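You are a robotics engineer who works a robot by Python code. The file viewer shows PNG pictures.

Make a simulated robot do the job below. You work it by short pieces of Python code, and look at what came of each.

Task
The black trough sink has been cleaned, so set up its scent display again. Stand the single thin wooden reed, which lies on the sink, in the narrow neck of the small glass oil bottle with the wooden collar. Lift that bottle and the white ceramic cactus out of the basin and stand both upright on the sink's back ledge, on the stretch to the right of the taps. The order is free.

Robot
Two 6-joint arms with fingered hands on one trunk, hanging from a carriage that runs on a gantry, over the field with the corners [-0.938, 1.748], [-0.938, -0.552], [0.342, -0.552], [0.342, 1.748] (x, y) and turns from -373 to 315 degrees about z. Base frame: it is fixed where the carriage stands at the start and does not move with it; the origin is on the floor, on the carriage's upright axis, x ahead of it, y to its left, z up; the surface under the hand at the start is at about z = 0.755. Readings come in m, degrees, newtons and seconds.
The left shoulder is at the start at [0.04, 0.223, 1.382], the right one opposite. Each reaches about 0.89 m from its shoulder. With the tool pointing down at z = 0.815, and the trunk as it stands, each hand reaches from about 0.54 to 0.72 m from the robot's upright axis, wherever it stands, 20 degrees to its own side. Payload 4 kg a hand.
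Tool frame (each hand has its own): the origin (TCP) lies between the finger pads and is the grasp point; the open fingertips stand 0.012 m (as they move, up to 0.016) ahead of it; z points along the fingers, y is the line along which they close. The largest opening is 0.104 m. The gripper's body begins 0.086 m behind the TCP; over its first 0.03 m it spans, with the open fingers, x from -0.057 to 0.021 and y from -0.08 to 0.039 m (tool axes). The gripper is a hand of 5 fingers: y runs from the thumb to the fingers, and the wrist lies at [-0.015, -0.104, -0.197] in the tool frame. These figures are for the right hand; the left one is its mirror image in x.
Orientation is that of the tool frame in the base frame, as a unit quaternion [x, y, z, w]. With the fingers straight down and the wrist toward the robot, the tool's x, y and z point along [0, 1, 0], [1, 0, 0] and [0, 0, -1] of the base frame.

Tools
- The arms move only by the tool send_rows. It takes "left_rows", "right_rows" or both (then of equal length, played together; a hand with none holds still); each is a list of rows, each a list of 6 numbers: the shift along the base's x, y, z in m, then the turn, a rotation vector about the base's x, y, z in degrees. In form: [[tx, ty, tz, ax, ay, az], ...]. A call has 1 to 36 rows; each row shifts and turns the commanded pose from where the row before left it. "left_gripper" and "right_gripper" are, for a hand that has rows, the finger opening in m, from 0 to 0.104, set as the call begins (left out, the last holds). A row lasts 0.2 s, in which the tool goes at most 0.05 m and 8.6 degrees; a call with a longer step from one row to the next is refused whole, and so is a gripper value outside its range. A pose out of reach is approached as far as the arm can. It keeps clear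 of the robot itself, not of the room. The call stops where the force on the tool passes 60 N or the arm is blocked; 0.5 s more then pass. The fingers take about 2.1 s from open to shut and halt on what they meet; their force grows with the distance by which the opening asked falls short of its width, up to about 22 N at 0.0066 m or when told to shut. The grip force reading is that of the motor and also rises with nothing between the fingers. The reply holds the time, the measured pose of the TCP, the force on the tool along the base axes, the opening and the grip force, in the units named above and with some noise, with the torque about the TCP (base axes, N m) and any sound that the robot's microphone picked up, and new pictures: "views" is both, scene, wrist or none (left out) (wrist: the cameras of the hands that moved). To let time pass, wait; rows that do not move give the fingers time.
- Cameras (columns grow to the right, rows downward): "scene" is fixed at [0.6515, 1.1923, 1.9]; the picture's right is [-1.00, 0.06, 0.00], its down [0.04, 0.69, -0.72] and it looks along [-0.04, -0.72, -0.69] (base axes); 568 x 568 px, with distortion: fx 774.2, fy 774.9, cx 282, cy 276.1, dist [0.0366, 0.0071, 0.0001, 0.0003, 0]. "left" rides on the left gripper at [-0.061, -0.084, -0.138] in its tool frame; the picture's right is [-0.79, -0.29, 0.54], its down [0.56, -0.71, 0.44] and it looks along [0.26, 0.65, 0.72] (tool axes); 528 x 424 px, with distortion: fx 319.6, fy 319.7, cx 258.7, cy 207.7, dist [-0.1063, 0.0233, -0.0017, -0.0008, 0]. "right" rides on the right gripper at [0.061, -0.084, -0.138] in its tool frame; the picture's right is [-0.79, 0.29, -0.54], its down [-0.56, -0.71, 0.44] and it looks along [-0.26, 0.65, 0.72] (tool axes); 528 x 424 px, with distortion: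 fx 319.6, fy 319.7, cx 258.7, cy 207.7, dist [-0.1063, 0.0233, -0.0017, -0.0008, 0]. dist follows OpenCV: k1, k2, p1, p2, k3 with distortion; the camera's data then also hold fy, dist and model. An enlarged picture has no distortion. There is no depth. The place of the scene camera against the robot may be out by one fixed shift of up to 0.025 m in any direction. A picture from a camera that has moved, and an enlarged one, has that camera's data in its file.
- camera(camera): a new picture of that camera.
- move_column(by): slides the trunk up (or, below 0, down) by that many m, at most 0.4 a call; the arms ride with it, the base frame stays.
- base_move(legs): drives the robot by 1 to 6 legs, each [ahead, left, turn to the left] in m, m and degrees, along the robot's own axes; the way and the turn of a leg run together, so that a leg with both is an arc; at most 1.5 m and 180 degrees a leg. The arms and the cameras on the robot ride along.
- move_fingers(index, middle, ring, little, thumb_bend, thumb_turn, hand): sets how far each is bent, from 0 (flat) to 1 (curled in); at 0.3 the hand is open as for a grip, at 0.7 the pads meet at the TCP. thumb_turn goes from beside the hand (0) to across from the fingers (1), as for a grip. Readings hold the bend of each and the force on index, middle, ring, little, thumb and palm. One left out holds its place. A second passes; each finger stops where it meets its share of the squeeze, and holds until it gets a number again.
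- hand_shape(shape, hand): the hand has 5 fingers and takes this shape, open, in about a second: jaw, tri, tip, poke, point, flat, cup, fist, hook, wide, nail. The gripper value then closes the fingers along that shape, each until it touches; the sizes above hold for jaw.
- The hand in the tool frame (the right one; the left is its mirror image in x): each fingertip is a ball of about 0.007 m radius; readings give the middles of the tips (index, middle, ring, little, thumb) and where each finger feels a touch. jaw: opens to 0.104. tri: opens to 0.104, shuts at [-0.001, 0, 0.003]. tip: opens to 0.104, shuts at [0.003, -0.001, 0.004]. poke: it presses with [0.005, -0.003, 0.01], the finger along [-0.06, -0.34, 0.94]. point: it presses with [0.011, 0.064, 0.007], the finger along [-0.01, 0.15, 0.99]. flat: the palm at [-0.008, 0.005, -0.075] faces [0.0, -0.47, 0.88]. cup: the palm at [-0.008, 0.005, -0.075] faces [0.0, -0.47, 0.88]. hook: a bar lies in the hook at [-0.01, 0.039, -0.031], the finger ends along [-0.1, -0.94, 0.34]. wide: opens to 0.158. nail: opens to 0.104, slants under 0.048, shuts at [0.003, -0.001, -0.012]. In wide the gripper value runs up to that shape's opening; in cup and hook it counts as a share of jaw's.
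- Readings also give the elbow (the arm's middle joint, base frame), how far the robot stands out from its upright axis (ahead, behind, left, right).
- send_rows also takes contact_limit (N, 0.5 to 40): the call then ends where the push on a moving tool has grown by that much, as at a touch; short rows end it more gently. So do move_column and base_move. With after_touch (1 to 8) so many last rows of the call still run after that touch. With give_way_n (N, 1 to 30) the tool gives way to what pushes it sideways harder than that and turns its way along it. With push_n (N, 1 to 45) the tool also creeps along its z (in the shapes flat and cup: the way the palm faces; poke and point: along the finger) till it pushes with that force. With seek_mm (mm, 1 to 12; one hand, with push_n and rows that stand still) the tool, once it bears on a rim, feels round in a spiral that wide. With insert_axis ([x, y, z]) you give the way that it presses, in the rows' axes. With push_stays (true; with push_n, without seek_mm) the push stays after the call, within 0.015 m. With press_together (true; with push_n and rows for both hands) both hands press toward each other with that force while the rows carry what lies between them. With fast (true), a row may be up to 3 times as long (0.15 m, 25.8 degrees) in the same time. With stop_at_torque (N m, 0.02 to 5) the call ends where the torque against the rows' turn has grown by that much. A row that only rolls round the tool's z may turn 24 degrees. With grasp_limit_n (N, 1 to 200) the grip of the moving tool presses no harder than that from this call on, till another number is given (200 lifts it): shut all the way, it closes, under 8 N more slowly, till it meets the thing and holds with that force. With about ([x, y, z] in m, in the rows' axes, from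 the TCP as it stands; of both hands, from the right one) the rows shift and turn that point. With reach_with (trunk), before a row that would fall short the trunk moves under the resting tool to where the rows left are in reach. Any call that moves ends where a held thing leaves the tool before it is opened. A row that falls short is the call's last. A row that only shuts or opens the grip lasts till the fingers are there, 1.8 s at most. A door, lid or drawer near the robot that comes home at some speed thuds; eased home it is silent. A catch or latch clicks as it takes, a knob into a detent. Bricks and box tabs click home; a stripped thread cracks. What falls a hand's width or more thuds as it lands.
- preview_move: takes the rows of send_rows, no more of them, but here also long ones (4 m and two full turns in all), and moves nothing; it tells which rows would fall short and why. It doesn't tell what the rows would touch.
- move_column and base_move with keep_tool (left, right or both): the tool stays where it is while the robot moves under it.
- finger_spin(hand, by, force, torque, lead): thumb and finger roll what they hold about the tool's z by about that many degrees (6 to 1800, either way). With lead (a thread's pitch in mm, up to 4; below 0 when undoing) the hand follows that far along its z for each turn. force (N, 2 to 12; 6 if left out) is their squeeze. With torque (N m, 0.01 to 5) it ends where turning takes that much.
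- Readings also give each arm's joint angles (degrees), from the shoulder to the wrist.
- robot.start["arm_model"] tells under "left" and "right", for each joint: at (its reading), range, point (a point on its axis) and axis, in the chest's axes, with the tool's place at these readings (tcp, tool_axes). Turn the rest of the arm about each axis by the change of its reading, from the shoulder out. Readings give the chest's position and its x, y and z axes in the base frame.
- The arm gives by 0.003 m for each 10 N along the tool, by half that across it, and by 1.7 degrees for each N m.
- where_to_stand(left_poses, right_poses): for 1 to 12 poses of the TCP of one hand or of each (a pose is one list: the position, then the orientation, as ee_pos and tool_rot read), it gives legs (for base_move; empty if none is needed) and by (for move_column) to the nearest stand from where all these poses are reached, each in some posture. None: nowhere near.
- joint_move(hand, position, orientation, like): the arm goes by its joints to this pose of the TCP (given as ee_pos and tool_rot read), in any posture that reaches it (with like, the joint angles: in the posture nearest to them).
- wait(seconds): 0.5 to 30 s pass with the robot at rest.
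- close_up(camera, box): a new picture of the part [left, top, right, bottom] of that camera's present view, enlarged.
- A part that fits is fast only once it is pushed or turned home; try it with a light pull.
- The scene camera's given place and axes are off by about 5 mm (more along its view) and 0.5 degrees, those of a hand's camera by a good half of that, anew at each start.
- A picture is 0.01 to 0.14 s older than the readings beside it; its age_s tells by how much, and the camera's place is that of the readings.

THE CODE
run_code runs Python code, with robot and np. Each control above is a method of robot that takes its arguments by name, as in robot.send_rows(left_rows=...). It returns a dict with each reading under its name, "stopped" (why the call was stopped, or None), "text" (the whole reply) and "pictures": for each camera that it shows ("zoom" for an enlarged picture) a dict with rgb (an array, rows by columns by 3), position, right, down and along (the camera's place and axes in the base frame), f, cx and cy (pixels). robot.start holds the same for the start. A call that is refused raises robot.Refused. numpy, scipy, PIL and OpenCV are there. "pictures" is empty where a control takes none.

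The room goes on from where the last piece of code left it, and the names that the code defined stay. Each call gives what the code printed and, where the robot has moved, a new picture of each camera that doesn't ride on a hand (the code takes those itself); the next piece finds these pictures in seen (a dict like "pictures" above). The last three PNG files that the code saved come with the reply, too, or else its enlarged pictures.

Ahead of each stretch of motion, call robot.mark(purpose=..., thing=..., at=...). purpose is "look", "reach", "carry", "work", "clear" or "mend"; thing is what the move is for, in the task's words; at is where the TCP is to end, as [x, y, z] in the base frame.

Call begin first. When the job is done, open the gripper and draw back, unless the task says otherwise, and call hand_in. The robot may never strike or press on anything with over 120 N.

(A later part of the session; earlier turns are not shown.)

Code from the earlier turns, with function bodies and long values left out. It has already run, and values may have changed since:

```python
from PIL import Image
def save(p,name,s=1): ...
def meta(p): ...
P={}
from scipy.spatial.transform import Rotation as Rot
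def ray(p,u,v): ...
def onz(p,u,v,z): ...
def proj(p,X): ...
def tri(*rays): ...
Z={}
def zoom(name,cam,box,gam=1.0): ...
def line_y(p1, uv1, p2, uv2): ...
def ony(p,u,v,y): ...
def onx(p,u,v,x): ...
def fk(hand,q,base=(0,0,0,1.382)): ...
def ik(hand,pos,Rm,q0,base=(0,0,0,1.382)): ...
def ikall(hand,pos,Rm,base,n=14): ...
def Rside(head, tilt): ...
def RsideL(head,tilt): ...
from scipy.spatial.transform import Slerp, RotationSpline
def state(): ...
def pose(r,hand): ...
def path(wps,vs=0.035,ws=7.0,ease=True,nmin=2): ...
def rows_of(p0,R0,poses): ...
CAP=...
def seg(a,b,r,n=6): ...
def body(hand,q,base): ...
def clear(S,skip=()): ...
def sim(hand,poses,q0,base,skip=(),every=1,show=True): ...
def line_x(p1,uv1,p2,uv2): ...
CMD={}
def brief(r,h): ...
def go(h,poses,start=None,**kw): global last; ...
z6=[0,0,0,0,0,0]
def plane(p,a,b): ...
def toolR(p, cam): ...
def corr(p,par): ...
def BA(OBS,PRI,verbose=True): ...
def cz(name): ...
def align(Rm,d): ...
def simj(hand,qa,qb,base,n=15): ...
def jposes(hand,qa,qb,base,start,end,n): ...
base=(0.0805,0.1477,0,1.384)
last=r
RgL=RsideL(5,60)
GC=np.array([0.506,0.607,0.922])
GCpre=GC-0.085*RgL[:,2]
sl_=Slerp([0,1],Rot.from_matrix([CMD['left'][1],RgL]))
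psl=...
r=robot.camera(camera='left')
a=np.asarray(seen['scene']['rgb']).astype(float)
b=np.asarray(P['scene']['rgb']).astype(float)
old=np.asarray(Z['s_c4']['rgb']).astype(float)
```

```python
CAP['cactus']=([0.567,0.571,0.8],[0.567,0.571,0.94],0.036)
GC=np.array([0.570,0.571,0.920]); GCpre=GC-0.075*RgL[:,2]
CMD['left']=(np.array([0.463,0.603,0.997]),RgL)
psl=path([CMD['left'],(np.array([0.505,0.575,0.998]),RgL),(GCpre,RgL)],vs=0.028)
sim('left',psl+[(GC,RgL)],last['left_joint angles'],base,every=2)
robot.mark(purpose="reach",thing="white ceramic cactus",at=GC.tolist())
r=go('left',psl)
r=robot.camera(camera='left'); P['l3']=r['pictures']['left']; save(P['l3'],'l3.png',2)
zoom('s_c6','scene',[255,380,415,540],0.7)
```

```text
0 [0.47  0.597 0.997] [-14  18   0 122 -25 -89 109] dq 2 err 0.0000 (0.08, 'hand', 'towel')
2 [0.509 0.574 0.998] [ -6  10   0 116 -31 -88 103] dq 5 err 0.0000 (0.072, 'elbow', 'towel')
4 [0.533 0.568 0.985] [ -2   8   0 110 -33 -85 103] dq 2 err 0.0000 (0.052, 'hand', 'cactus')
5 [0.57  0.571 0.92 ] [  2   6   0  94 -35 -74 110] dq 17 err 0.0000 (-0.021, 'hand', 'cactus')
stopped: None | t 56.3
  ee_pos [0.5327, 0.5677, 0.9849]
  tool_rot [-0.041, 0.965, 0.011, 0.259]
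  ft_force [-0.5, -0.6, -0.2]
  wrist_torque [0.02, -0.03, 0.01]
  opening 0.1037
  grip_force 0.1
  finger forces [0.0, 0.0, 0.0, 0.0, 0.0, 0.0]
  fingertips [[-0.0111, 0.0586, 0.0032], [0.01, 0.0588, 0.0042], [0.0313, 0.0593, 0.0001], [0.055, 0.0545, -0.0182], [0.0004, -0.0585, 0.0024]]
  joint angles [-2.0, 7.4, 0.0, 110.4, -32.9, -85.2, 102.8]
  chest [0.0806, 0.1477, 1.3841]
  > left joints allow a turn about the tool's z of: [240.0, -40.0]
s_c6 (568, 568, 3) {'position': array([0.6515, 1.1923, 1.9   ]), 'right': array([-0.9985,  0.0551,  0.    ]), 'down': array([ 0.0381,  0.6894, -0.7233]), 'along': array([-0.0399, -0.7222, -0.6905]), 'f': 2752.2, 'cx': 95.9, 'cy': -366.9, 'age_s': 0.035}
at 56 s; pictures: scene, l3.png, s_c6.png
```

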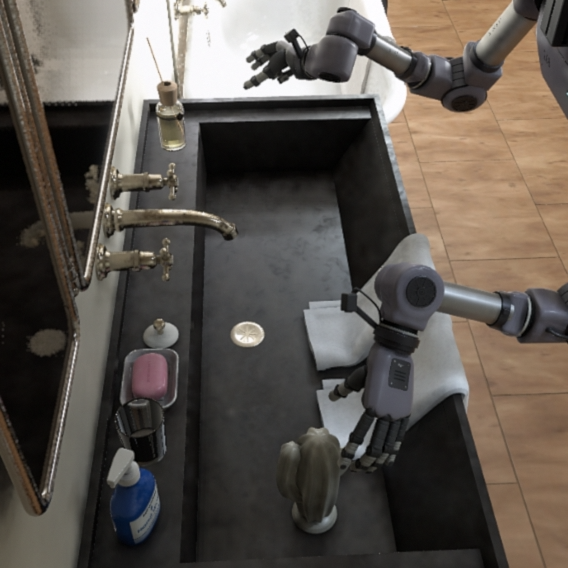

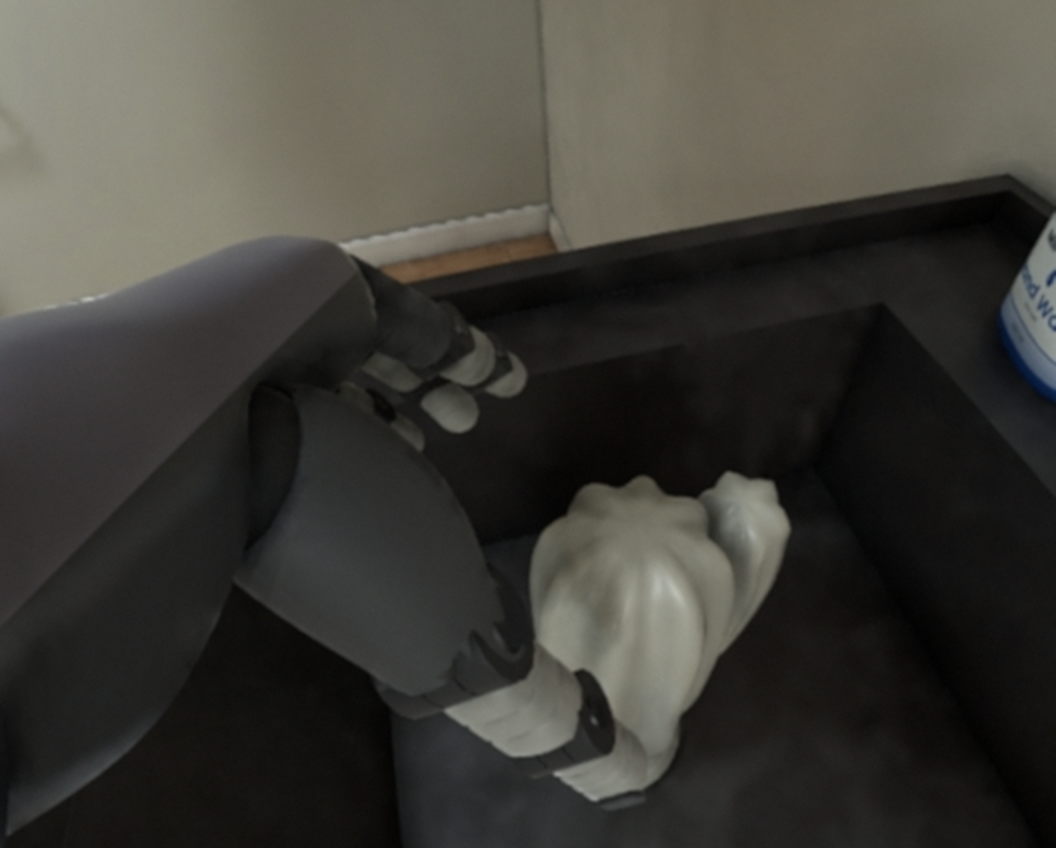

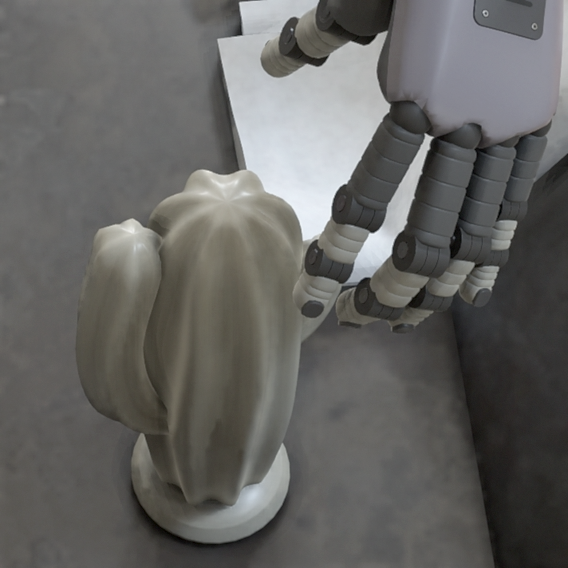

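```python
tp,err=tri(ray(cz('s_c6'),226,202),ray(cz('l3'),637/2-.25,525/2-.25)); print(tp,err)
if np.linalg.norm(tp[:2]-[0.567,0.571])<0.007:
    GC=np.array([0.569,0.571,0.920])
    r=go('left',path([CMD['left'],(GC,RgL)],vs=0.018))
    r=robot.camera(camera='left'); P['l4']=r['pictures']['left']; save(P['l4'],'l4.png',2)
    zoom('s_c7','scene',[255,380,415,540],0.7)
```

```text
[0.5651 0.5702 0.9705] [0.002281960310337949, 0.002281960310337814]
stopped: None | t 58.2
  ee_pos [0.5697, 0.571, 0.9198]
  tool_rot [-0.041, 0.965, 0.011, 0.259]
  ft_force [-0.2, 0.2, -0.1]
  wrist_torque [0.02, 0.01, 0.01]
  opening 0.1037
  grip_force 0.0
  finger forces [0.0, 0.1, 0.0, 0.0, 0.0, 0.1]
  fingertips [[-0.0111, 0.0586, 0.0032], [0.01, 0.0588, 0.0042], [0.0313, 0.0593, 0.0001], [0.055, 0.0545, -0.0182], [0.0004, -0.0585, 0.0024]]
  joint angles [1.7, 6.2, 0.0, 93.6, -35.2, -73.9, 109.8]
  chest [0.0805, 0.1477, 1.3841]
  > left joints allow a turn about the tool's z of: [260.0, -70.0]
s_c7 (568, 568, 3) {'position': array([0.6515, 1.1923, 1.9   ]), 'right': array([-0.9985,  0.0551,  0.    ]), 'down': array([ 0.0381,  0.6894, -0.7233]), 'along': array([-0.0399, -0.7222, -0.6905]), 'f': 2752.2, 'cx': 95.9, 'cy': -366.9, 'age_s': 0.046}
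at 58 s; pictures: scene, l4.png, s_c7.png
```

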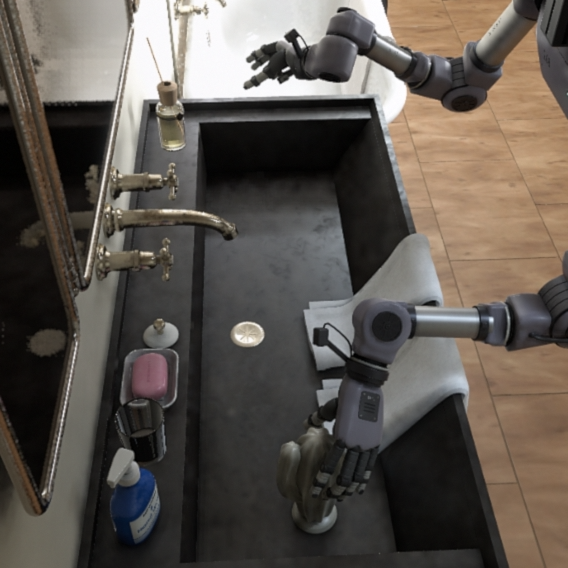

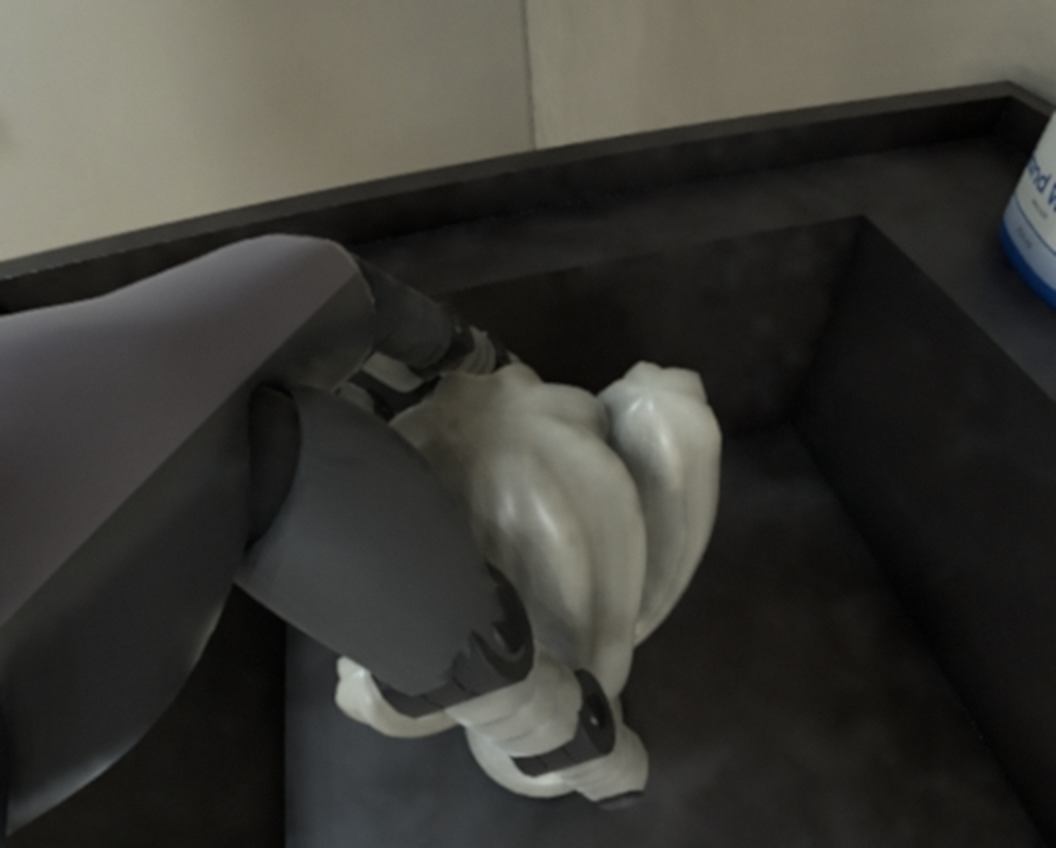

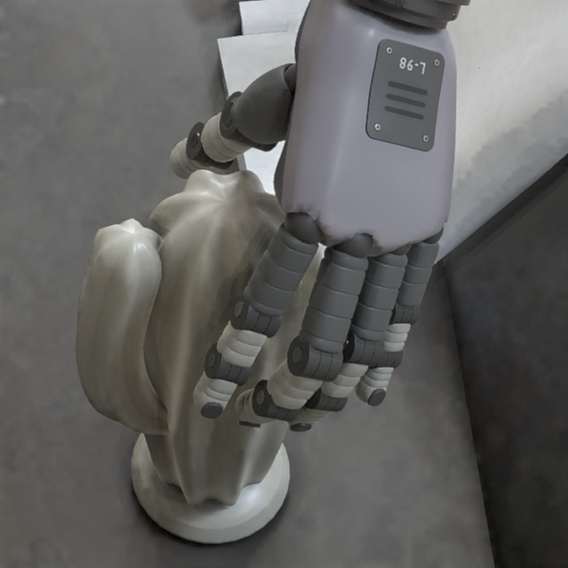

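```python
r=robot.send_rows(left_rows=[[-0.001,0,0,0,0,0]]+[z6]*6,left_gripper=0.0); last=r; brief(r,'left')
r=robot.camera(camera='left'); P['l5']=r['pictures']['left']; save(P['l5'],'l5.png',2)
zoom('s_c8','scene',[255,380,415,540],0.7)
```

```text
stopped: None | t 60.1
  ee_pos [0.5681, 0.5708, 0.9195]
  tool_rot [-0.041, 0.965, 0.011, 0.259]
  ft_force [0.1, -1.1, 0.6]
  wrist_torque [-0.03, 0.0, 0.0]
  opening 0.0685
  grip_force 21.7
  finger forces [0.5, 8.4, 0.0, 0.1, 9.6, 0.0]
  fingertips [[-0.01, 0.0454, 0.0057], [0.0099, 0.0432, 0.004], [0.0295, 0.0423, -0.0005], [0.0521, 0.0415, -0.0124], [-0.0008, -0.0329, 0.0033]]
  joint angles [1.5, 6.3, 0.0, 93.9, -35.2, -74.0, 109.7]
  chest [0.0806, 0.1475, 1.3841]
  > left joints allow a turn about the tool's z of: [260.0, -70.0]
s_c8 (568, 568, 3) {'position': array([0.6515, 1.1923, 1.9   ]), 'right': array([-0.9985,  0.0551,  0.    ]), 'down': array([ 0.0381,  0.6894, -0.7233]), 'along': array([-0.0399, -0.7222, -0.6905]), 'f': 2752.2, 'cx': 95.9, 'cy': -366.9, 'age_s': 0.04}
at 60 s; pictures: scene, l5.png, s_c8.png
```

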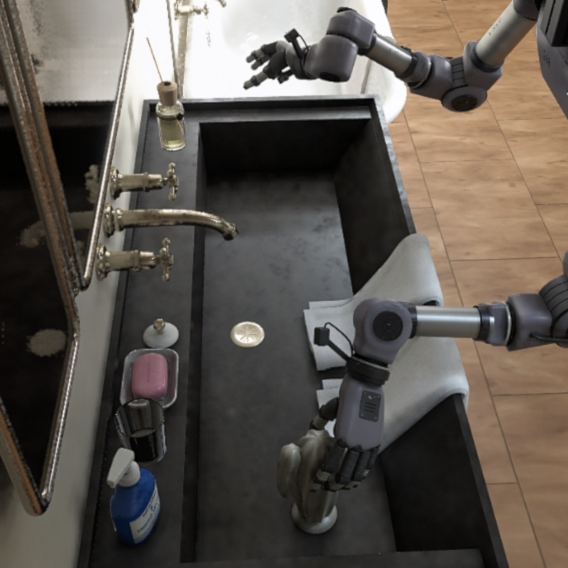

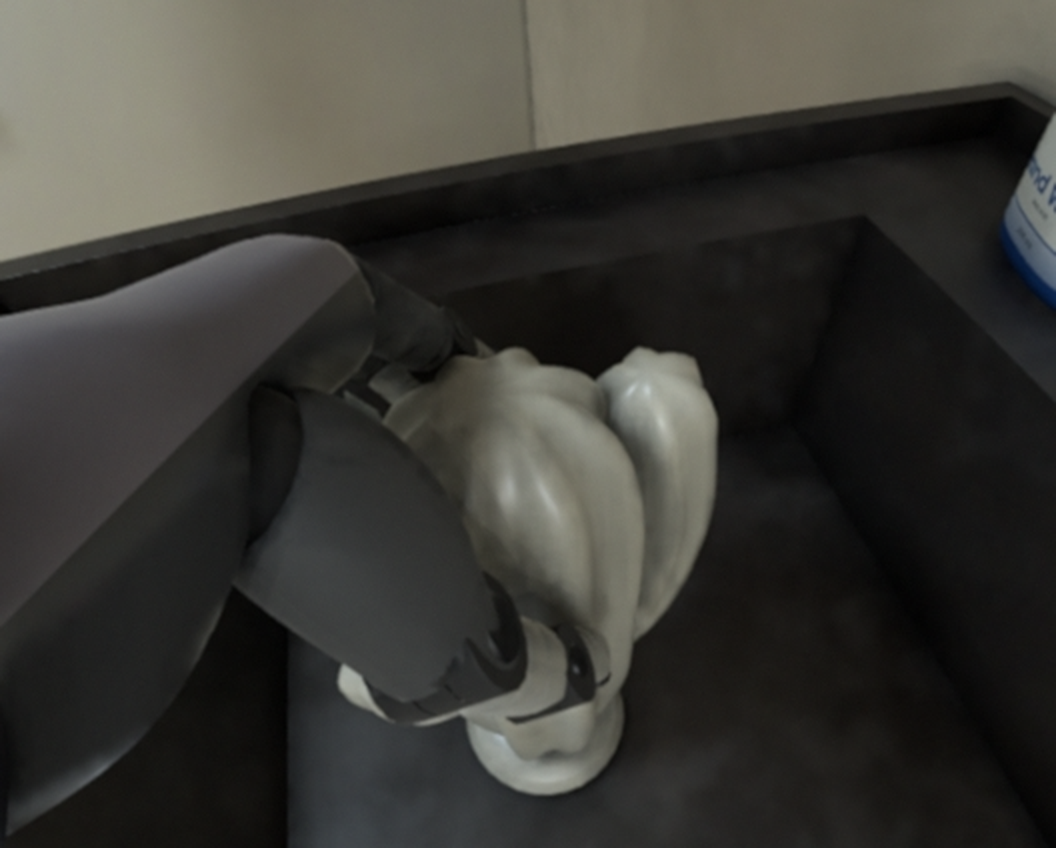

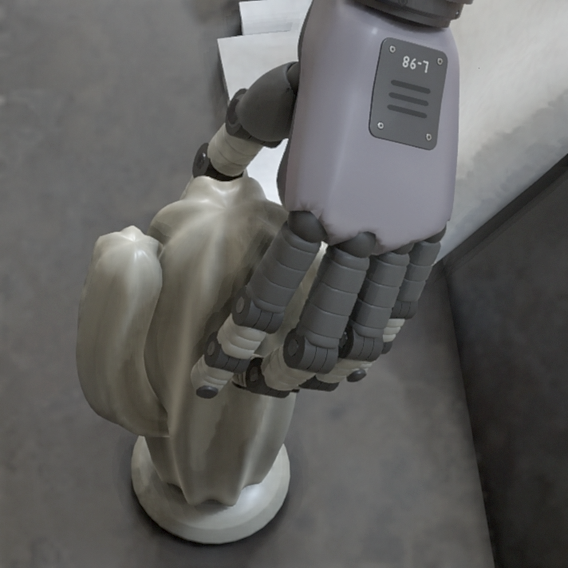

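```python
robot.mark(purpose="carry",thing="white ceramic cactus",at=[0.818,-0.13,1.063])
r=robot.send_rows(left_rows=[[0,-0.0015,0,0,0,0],[0,-0.0015,0,0,0,0],z6,[0,0,0.003,0,0,0],[0,0,0.006,0,0,0],[0,0,0.007,0,0,0],[0,0,0.004,0,0,0]]); last=r; brief(r,'left')
r=robot.camera(camera='left'); P['l6']=r['pictures']['left']; save(P['l6'],'l6.png',2)
zoom('s_c9','scene',[255,380,415,540],0.7)
```

```text
stopped: None | t 61.9
  ee_pos [0.5687, 0.5679, 0.9416]
  tool_rot [-0.042, 0.965, 0.011, 0.26]
  ft_force [-0.9, -0.1, -2.9]
  wrist_torque [-0.02, -0.02, 0.01]
  opening 0.064
  grip_force 22.3
  finger forces [4.0, 13.8, 0.1, 0.1, 17.5, 0.1]
  fingertips [[-0.0086, 0.0411, 0.0059], [0.0099, 0.0432, 0.004], [0.029, 0.0396, -0.0003], [0.0512, 0.0386, -0.0119], [-0.0009, -0.0332, 0.0033]]
  joint angles [2.0, 6.0, 0.0, 97.5, -34.7, -77.3, 107.2]
  chest [0.0803, 0.1476, 1.3841]
  > left joints allow a turn about the tool's z of: [250.0, -70.0]
s_c9 (568, 568, 3) {'position': array([0.6515, 1.1923, 1.9   ]), 'right': array([-0.9985,  0.0551,  0.    ]), 'down': array([ 0.0381,  0.6894, -0.7233]), 'along': array([-0.0399, -0.7222, -0.6905]), 'f': 2752.2, 'cx': 95.9, 'cy': -366.9, 'age_s': 0.017}
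at 62 s; pictures: scene, l6.png, s_c9.png
```

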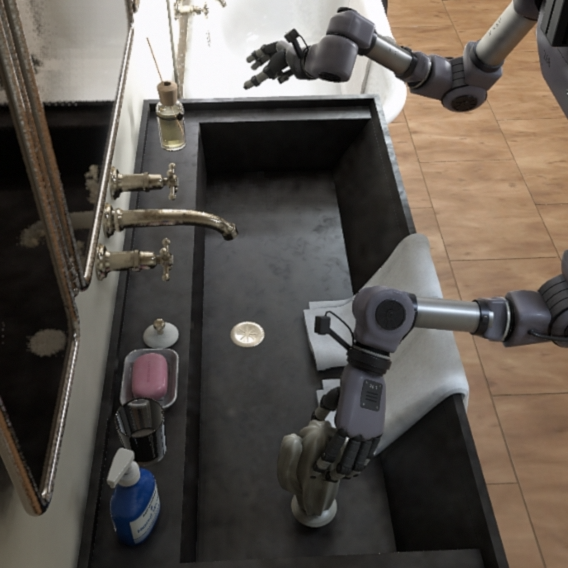

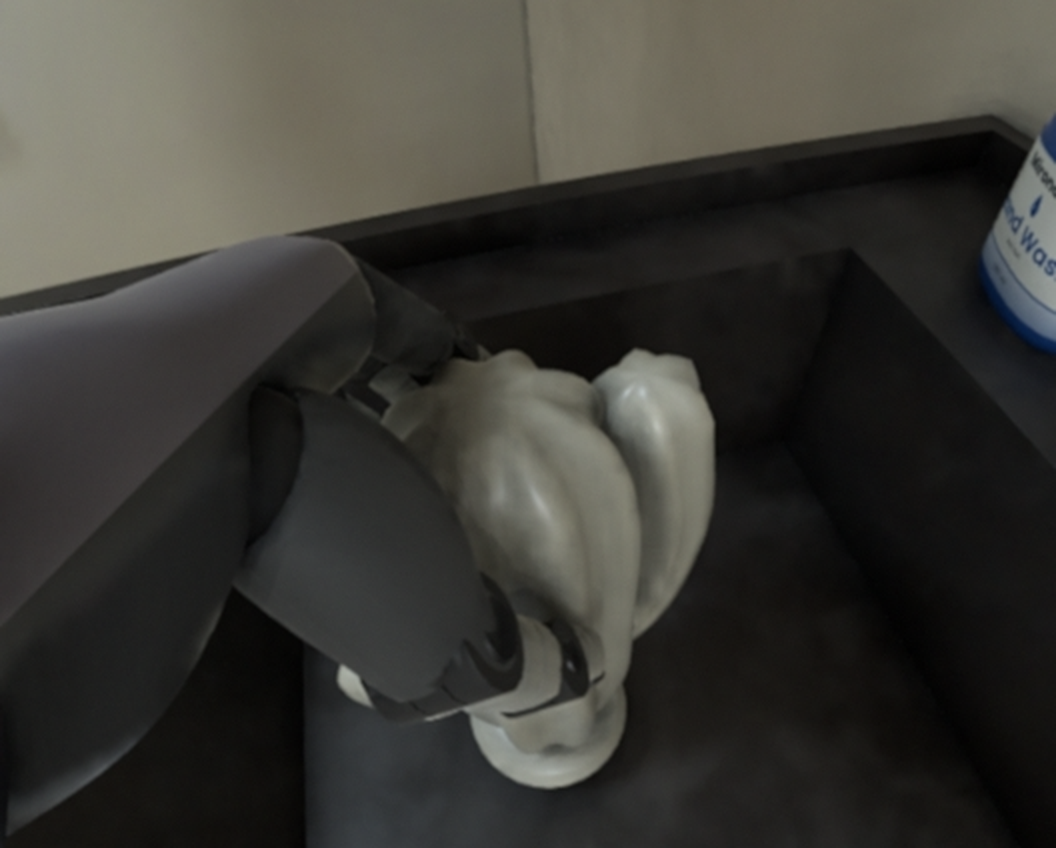

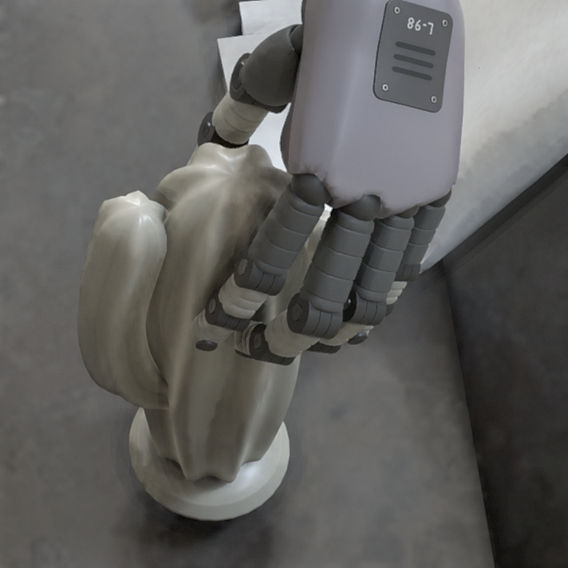

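```python
CMD['left']=(np.array([0.5685,0.568,0.9408]),RgL)
Rl=RsideL(-8,60)
psl=path([CMD['left'],(np.array([0.535,0.535,1.10]),Rl)],vs=0.028)
sim('left',psl,last['left_joint angles'],base,('cactus',),every=3)
r=go('left',psl)
if r['stopped'] is None and r['left_opening']>0.055:
    r=robot.base_move(legs=[[0.02,-0.54,0]]); last=r; brief(r,'left'); print(r['robot x, y, heading'],r['right_ee_pos'])
r=robot.camera(camera='left'); P['l7']=r['pictures']['left']; save(P['l7'],'l7.png',2)
zoom('s_d1','scene',[230,100,410,280],0.7)
```

```text
0 [0.567 0.566 0.95 ] [  2   6   0  99 -34 -78 106] dq 2 err 0.0000 (0.035, 'elbow', 'towel')
3 [0.552 0.551 1.02 ] [  2   7   0 114 -30 -87  94] dq 5 err 0.0000 (0.06, 'elbow', 'towel')
6 [0.537 0.537 1.091] [  5   8   0 126 -27 -98  83] dq 3 err 0.0000 (0.083, 'elbow', 'towel')
7 [0.535 0.535 1.1  ] [   6    8    0  128  -26 -100   81] dq 2 err 0.0000 (0.083, 'elbow', 'towel')
stopped: None | t 63.9
  ee_pos [0.5325, 0.5344, 1.1008]
  tool_rot [0.068, 0.963, -0.02, 0.259]
  ft_force [-0.1, -1.0, -3.3]
  wrist_torque [-0.05, 0.0, 0.01]
  opening 0.064
  grip_force 21.7
  finger forces [4.3, 13.7, 0.0, 0.0, 17.7, 0.0]
  fingertips [[-0.009, 0.0417, 0.006], [0.0099, 0.0432, 0.004], [0.029, 0.0396, -0.0003], [0.0512, 0.0386, -0.0119], [-0.0009, -0.0332, 0.0033]]
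  joint angles [5.6, 7.1, 0.0, 128.0, -26.7, -99.7, 80.9]
  chest [0.0804, 0.1474, 1.3841]
  > left joints allow a turn about the tool's z of: [70.0, -20.0]
stopped: None | t 67.7
  ee_pos [0.5509, -0.0121, 1.0996]
  tool_rot [0.06, 0.964, -0.019, 0.259]
  ft_force [0.6, 0.6, -3.4]
  wrist_torque [-0.02, 0.02, 0.01]
  opening 0.0625
  grip_force 22.0
  finger forces [4.0, 13.8, 0.0, 0.0, 17.6, 0.1]
  fingertips [[-0.0093, 0.0411, 0.0057], [0.0099, 0.0432, 0.004], [0.029, 0.0396, -0.0003], [0.0512, 0.0386, -0.0119], [-0.0008, -0.0333, 0.003]]
  joint angles [5.6, 7.2, 0.0, 127.9, -26.6, -99.6, 81.0]
  chest [0.103, -0.4039, 1.384]
[0.1034, -0.4058, 0.8] [0.6687, -0.7954, 1.0971]
s_d1 (568, 568, 3) {'position': array([0.6515, 1.1923, 1.9   ]), 'right': array([-0.9985,  0.0551,  0.    ]), 'down': array([ 0.0381,  0.6894, -0.7233]), 'along': array([-0.0399, -0.7222, -0.6905]), 'f': 2444.8, 'cx': 164.2, 'cy': 555.1, 'age_s': 0.046}
at 68 s; pictures: scene, l7.png, s_d1.png
```

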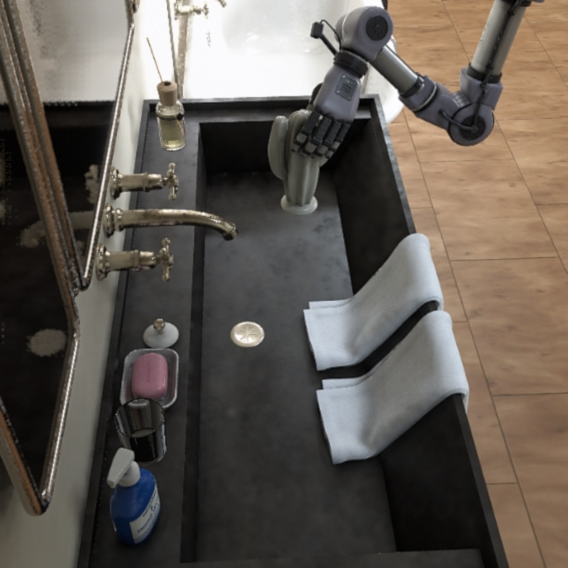

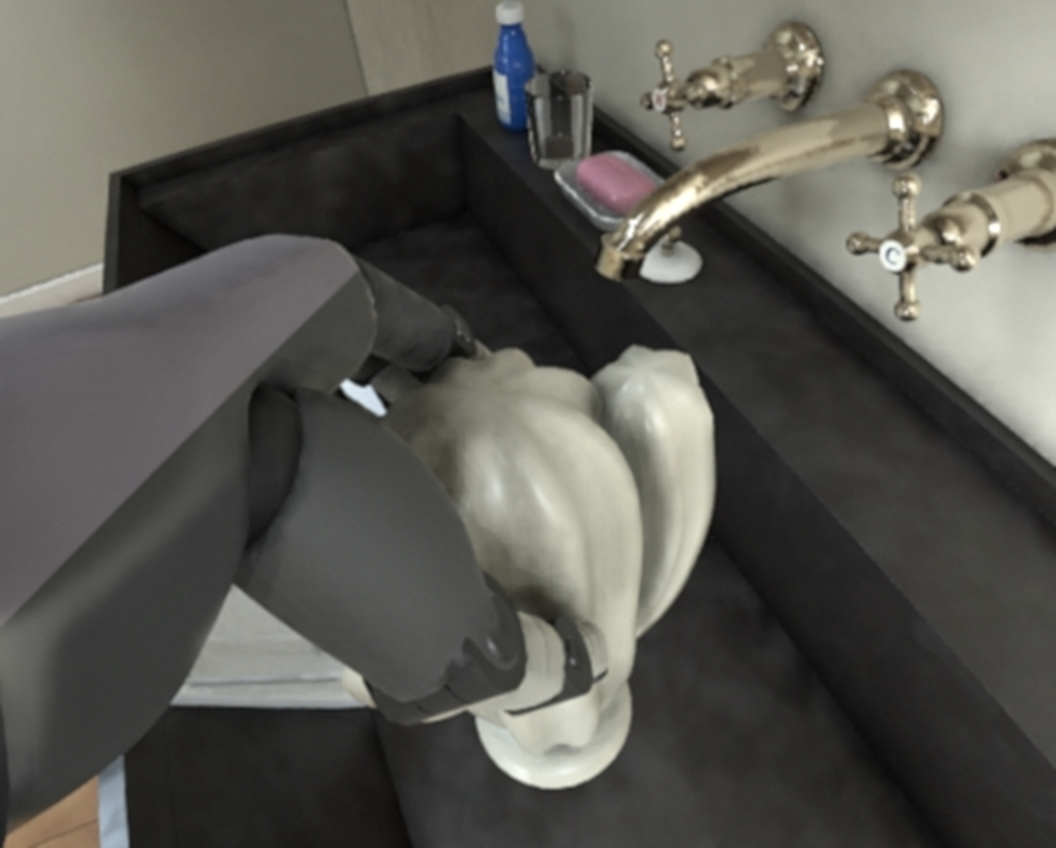

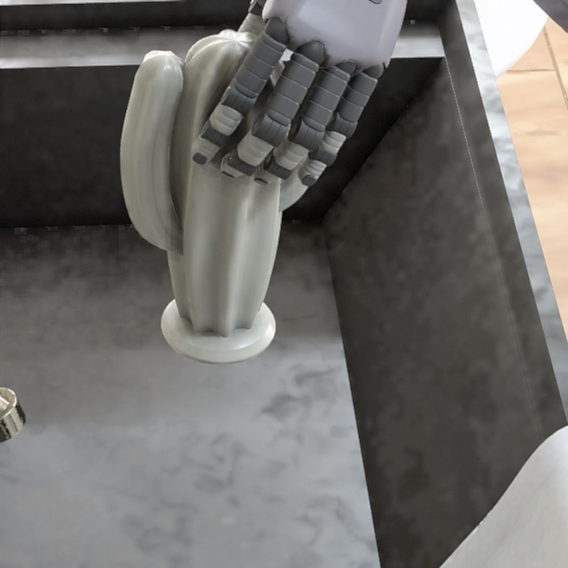

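```python
T,Rt=pose(last,'left')
tp,e1=tri(ray(cz('s_d1'),234,42),ray(cz('l7'),495/2-.25,399/2-.25))
bs,e2=tri(ray(cz('s_d1'),218,327),ray(cz('l7'),553/2-.25,716/2-.25))
print(tp,e1,bs,e2,np.linalg.norm(tp-bs)); up=(tp-bs)/np.linalg.norm(tp-bs); print('up',up,np.degrees(np.arccos(up[2])),'base rel',bs-T)
base=(0.103,-0.404,0.8,1.384)
Rnow=Rt
RpL=Rot.from_euler('z',-20,degrees=True).as_matrix()@Rot.from_euler('y',1.5,degrees=True).as_matrix()@Rnow
PC=np.array([0.821,-0.125,0.898+0.165+0.010])
CMD['left']=(T,Rt)
sl_=Slerp([0,1],Rot.from_matrix([Rnow,RpL]))
psl=path([CMD['left'],(np.array([0.69,-0.085,1.10]),sl_(0.55).as_matrix()),(np.array([0.805,-0.122,1.09]),RpL),(PC,RpL)],vs=0.026)
sim('left',psl,last['left_joint angles'],base,('cactus',),every=2)
print(robot.preview_move(left_rows=rows_of(*CMD['left'],psl))['text'])
```

```text
[ 0.5493 -0.0065  1.1474] [0.0003520416775844941, 0.0003520416775843962] [ 0.5524 -0.0144  0.9327] [0.0015907061209006056, 0.0015907061209008183] 0.2149205856838222
up [-0.0142  0.0366  0.9992] 2.2533960788045198 base rel [ 0.0015 -0.0023 -0.1669]
0 [ 0.558 -0.017  1.1  ] [  7   6   0 127 -27 -99  80] dq 1 err 0.0000 (0.104, 'elbow', 'rim')
2 [ 0.595 -0.039  1.1  ] [ 12   1   0 121 -30 -96  76] dq 4 err 0.0000 (0.095, 'elbow', 'rim')
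4 [ 0.639 -0.062  1.1  ] [ 18  -3   0 113 -32 -92  73] dq 4 err 0.0000 (0.093, 'elbow', 'rim')
6 [ 0.685 -0.083  1.1  ] [ 23  -6   0 104 -32 -88  72] dq 4 err 0.0000 (0.102, 'elbow', 'rim')
8 [ 0.731 -0.1    1.099] [ 29  -7   0  94 -31 -84  71] dq 5 err 0.0000 (0.112, 'hand', 'tapC')
10 [ 0.779 -0.115  1.095] [ 35  -7   0  83 -29 -79  72] dq 6 err 0.0000 (0.085, 'hand', 'mirror')
12 [ 0.816 -0.124  1.08 ] [ 40  -6   0  72 -28 -72  73] dq 5 err 0.0000 (0.051, 'cam', 'mirror')
13 [ 0.821 -0.125  1.073] [ 40  -6   0  69 -28 -71  74] dq 2 err 0.0000 (0.046, 'cam', 'mirror')
every row is in reach
left fingertips at the last pose, as now bent (base frame): [[0.85, -0.093, 1.072], [0.835, -0.084, 1.065], [0.817, -0.078, 1.059], [0.795, -0.067, 1.059], [0.809, -0.155, 1.071]]
at 68 s; pictures: scene
```

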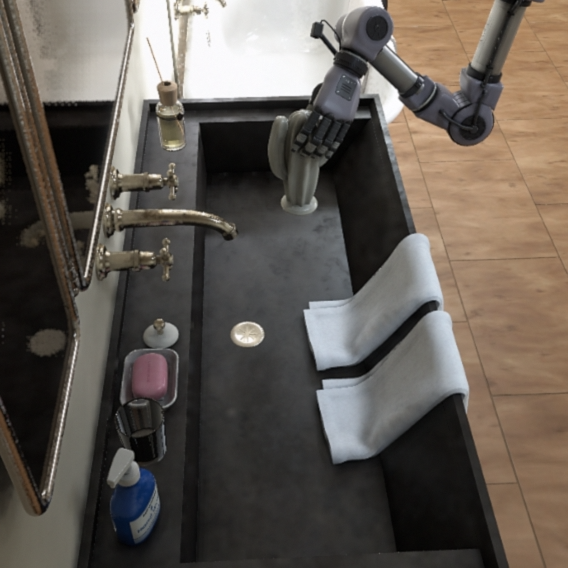

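```python
RpL=Rot.from_euler('z',-22,degrees=True).as_matrix()@Rot.from_rotvec(np.radians([1.3,1.0,0])).as_matrix()@Rnow
PC=np.array([0.818,-0.125,1.076])
sl_=Slerp([0,1],Rot.from_matrix([Rnow,RpL]))
psl=path([CMD['left'],(np.array([0.69,-0.085,1.10]),sl_(0.55).as_matrix()),(np.array([0.803,-0.122,1.092]),RpL),(PC,RpL)],vs=0.026)
robot.mark(purpose="carry",thing="white ceramic cactus",at=[0.818,-0.125,1.065])
r=go('left',psl)
r=robot.camera(camera='left'); P['l8']=r['pictures']['left']; save(P['l8'],'l8.png',2)
zoom('s_d2','scene',[100,50,260,210],0.7)
```

```text
stopped: None | t 71.0
  ee_pos [0.8201, -0.1247, 1.0767]
  tool_rot [0.246, 0.937, -0.054, 0.243]
  ft_force [0.2, -1.3, -3.6]
  wrist_torque [-0.01, 0.01, 0.02]
  opening 0.0631
  grip_force 22.0
  finger forces [3.9, 13.9, 0.0, 0.0, 17.5, 0.1]
  fingertips [[-0.0092, 0.0417, 0.0058], [0.0099, 0.0432, 0.004], [0.029, 0.0396, -0.0003], [0.0512, 0.0386, -0.0119], [-0.0002, -0.0335, 0.0026]]
  joint angles [39.0, -6.2, 0.0, 71.5, -28.0, -69.8, 71.7]
  chest [0.1029, -0.4038, 1.384]
  > left joints allow a turn about the tool's z of: [150.0, -70.0]
s_d2 (568, 568, 3) {'position': array([0.6515, 1.1923, 1.9   ]), 'right': array([-0.9985,  0.0551,  0.    ]), 'down': array([ 0.0381,  0.6894, -0.7233]), 'along': array([-0.0399, -0.7222, -0.6905]), 'f': 2755.0, 'cx': 646.1, 'cy': 802.0, 'age_s': 0.035}
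at 71 s; pictures: scene, l8.png, s_d2.png
```

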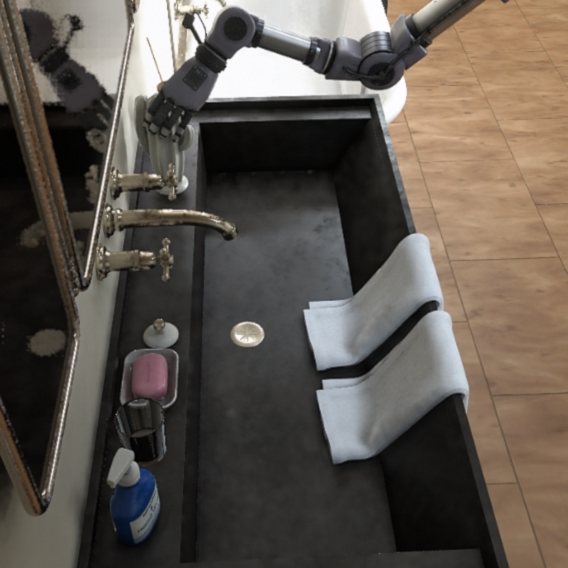

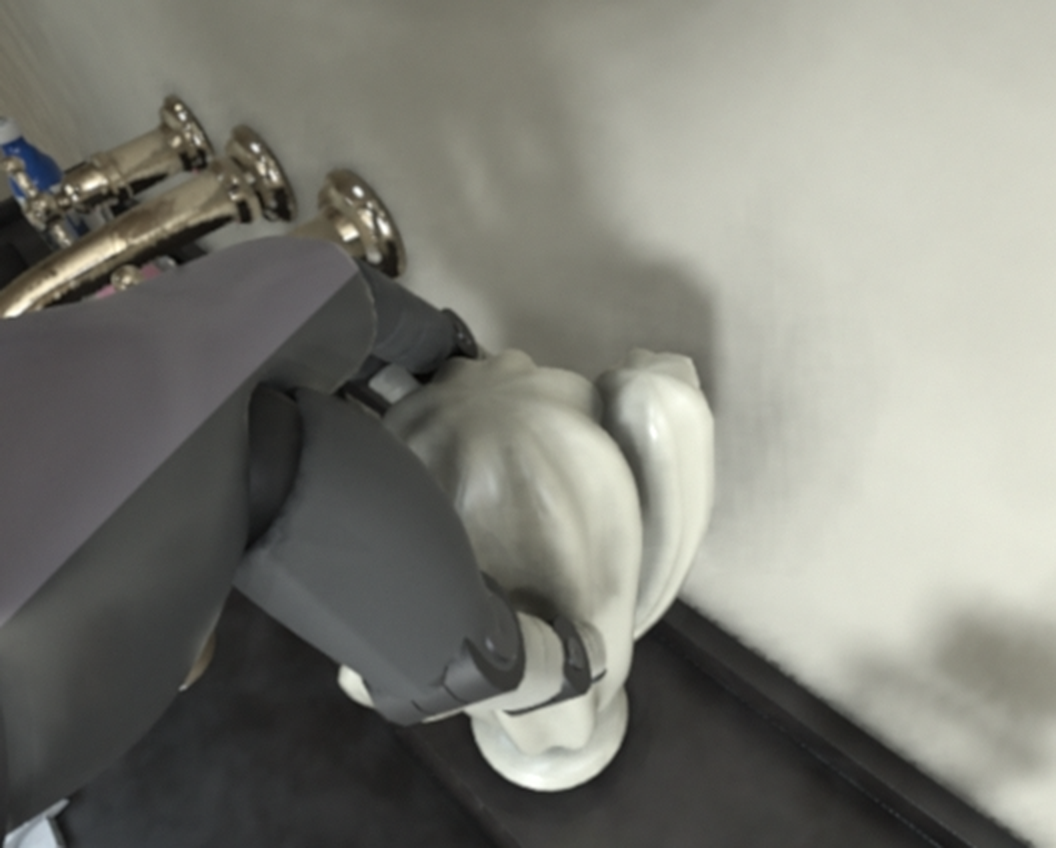

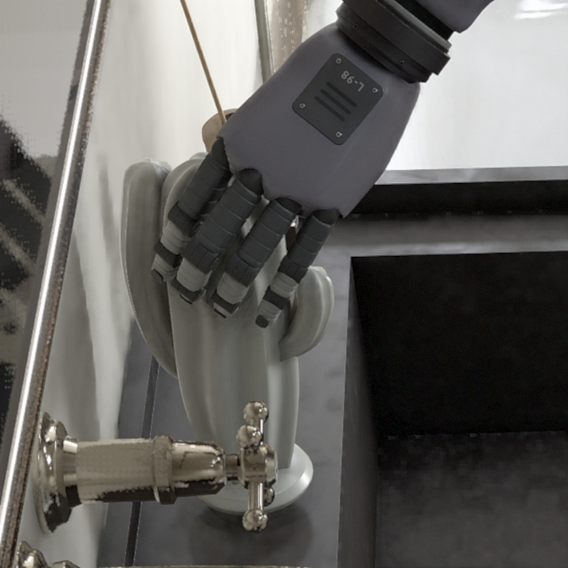

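```python
print(onz(cz('s_d2'),313,470,0.913))
rows=[[0,0,-0.003,0,0,0]]*2+[[0,0,-0.002,0,0,0]]*8
r=robot.send_rows(left_rows=rows,contact_limit=3.5); last=r; brief(r,'left')
zoom('s_d3','scene',[100,50,260,210],0.7)
```

```text
[ 0.7816 -0.1222  0.913 ]
stopped: stopped in row 9 (left hand): the force on the tool changed by as much as was asked; the commanded pose now lies on the row's line, as far along as the tool got | t 73.3
  ee_pos [0.8182, -0.1238, 1.0615]
  tool_rot [0.245, 0.937, -0.054, 0.244]
  ft_force [0.8, -0.8, -1.6]
  wrist_torque [0.01, -0.02, 0.03]
  opening 0.0629
  grip_force 21.8
  finger forces [3.3, 14.0, 0.0, 0.1, 17.4, 0.0]
  fingertips [[-0.0092, 0.0417, 0.0058], [0.0099, 0.0432, 0.004], [0.029, 0.0396, -0.0003], [0.0512, 0.0386, -0.0119], [-0.0009, -0.0325, 0.003]]
  joint angles [38.0, -6.1, 0.0, 70.3, -28.2, -67.8, 72.7]
  chest [0.1031, -0.4038, 1.3839]
  > left joints allow a turn about the tool's z of: [150.0, -70.0]
  > stopped in row 9 (left hand): the force on the tool changed by as much as was asked; the commanded pose now lies on the row's line, as far along as the tool got
s_d3 (568, 568, 3) {'position': array([0.6515, 1.1923, 1.9   ]), 'right': array([-0.9985,  0.0551,  0.    ]), 'down': array([ 0.0381,  0.6894, -0.7233]), 'along': array([-0.0399, -0.7222, -0.6905]), 'f': 2755.0, 'cx': 646.1, 'cy': 802.0, 'age_s': 0.024}
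at 73 s; pictures: scene, s_d3.png
```

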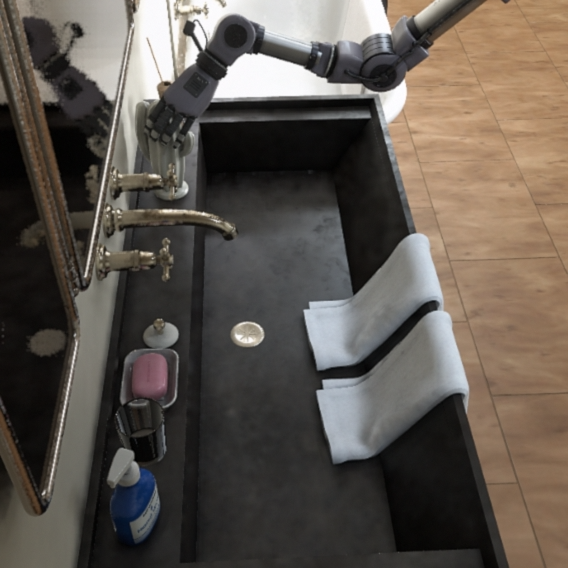

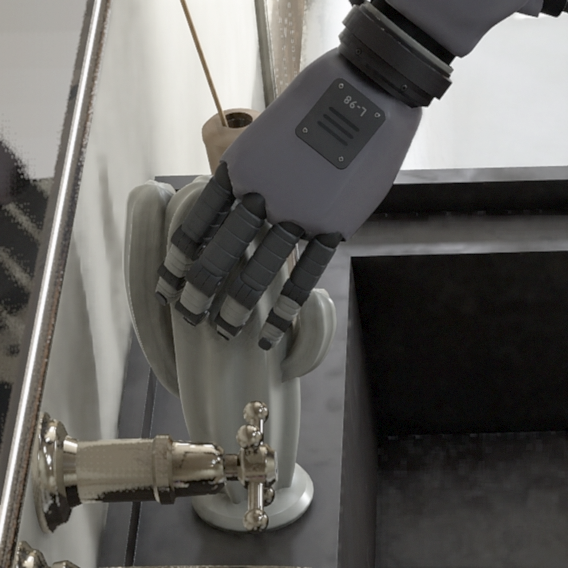

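```python
r=robot.send_rows(left_rows=[[0,0,-0.0007,0,0,0],z6,z6]); last=r; print(r['left_ft_force'],r['left_ee_pos'],r['left_wrist_torque'])
if r['left_ft_force'][2]>-1.5:
    robot.mark(purpose="clear",thing="white ceramic cactus",at=[0.66,-0.06,1.18])
    r=robot.send_rows(left_rows=[z6]*5,left_gripper=0.104); last=r; brief(r,'left')
r=robot.camera(camera='left'); P['l9']=r['pictures']['left']; save(P['l9'],'l9.png',2)
zoom('s_d4','scene',[100,50,260,210],0.7)
```

```text
[1.1, -0.5, -1.5] [0.8181, -0.1238, 1.0616] [-0.04, -0.02, -0.01]
s_d4 (568, 568, 3) {'position': array([0.6515, 1.1923, 1.9   ]), 'right': array([-0.9985,  0.0551,  0.    ]), 'down': array([ 0.0381,  0.6894, -0.7233]), 'along': array([-0.0399, -0.7222, -0.6905]), 'f': 2755.0, 'cx': 646.1, 'cy': 802.0, 'age_s': 0.021}
at 74 s; pictures: scene, l9.png, s_d4.png
```

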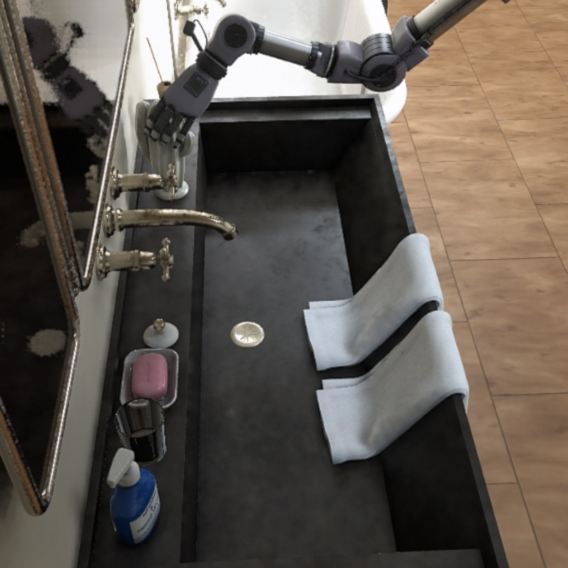

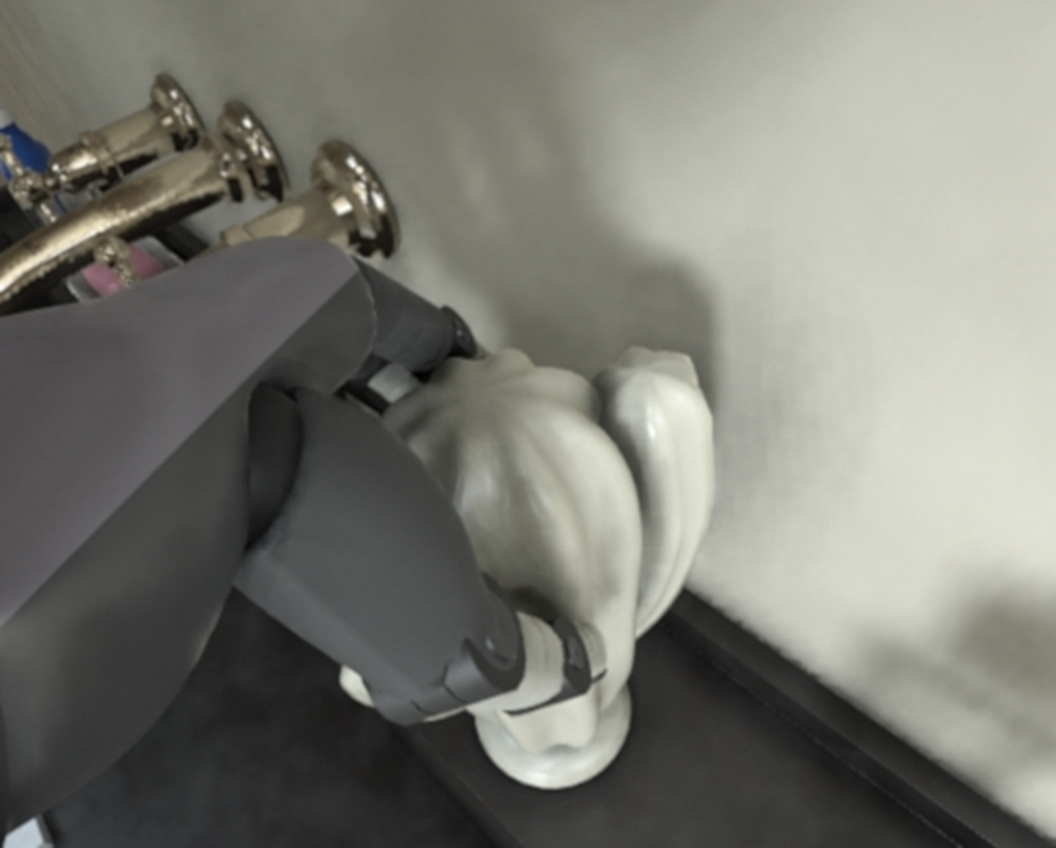

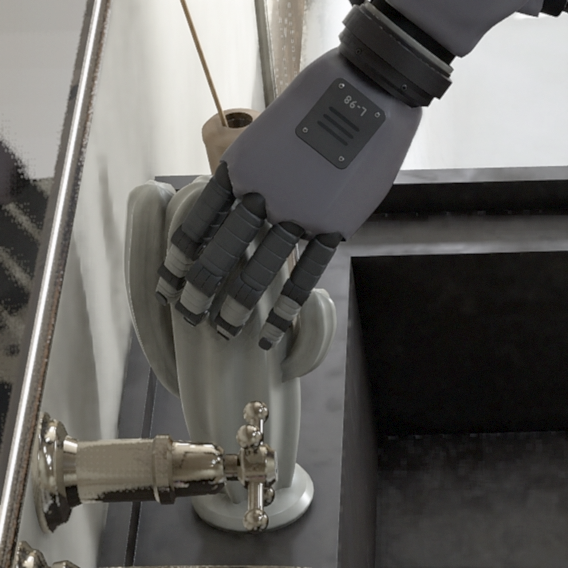

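```python
r=robot.send_rows(left_rows=[[0,0,-0.0012,0,0,0],z6,z6]); last=r; print(r['left_ft_force'],r['left_ee_pos'],r['left_wrist_torque'])
if r['left_ft_force'][2]>-1.2:
    robot.mark(purpose="clear",thing="white ceramic cactus",at=[0.66,-0.06,1.18])
    r=robot.send_rows(left_rows=[z6]*5,left_gripper=0.104); last=r; brief(r,'left')
r=robot.camera(camera='left'); P['l9']=r['pictures']['left']; save(P['l9'],'l9.png',2)
zoom('s_d4','scene',[100,50,260,210],0.7)
```

```text
[-0.8, -1.1, 1.6] [0.8192, -0.1243, 1.0613] [-0.05, 0.04, -0.04]
stopped: None | t 82.3
  ee_pos [0.819, -0.1244, 1.0616]
  tool_rot [0.246, 0.937, -0.054, 0.243]
  ft_force [0.4, 0.3, 1.3]
  wrist_torque [0.04, 0.01, 0.0]
  opening 0.0963
  grip_force 0.0
  finger forces [0.1, 0.1, 0.0, 0.0, 0.0, 0.0]
  fingertips [[-0.0111, 0.057, 0.0029], [0.0103, 0.059, 0.0037], [0.0313, 0.0586, 0.0005], [0.0547, 0.0538, -0.0186], [-0.0002, -0.0591, 0.0015]]
  joint angles [38.1, -6.2, 0.0, 70.1, -28.4, -67.7, 72.8]
  chest [0.1031, -0.4038, 1.384]
  > left joints allow a turn about the tool's z of: [150.0, -70.0]
s_d4 (568, 568, 3) {'position': array([0.6515, 1.1923, 1.9   ]), 'right': array([-0.9985,  0.0551,  0.    ]), 'down': array([ 0.0381,  0.6894, -0.7233]), 'along': array([-0.0399, -0.7222, -0.6905]), 'f': 2755.0, 'cx': 646.1, 'cy': 802.0, 'age_s': 0.048}
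at 83 s; pictures: scene, l9.png, s_d4.png
```

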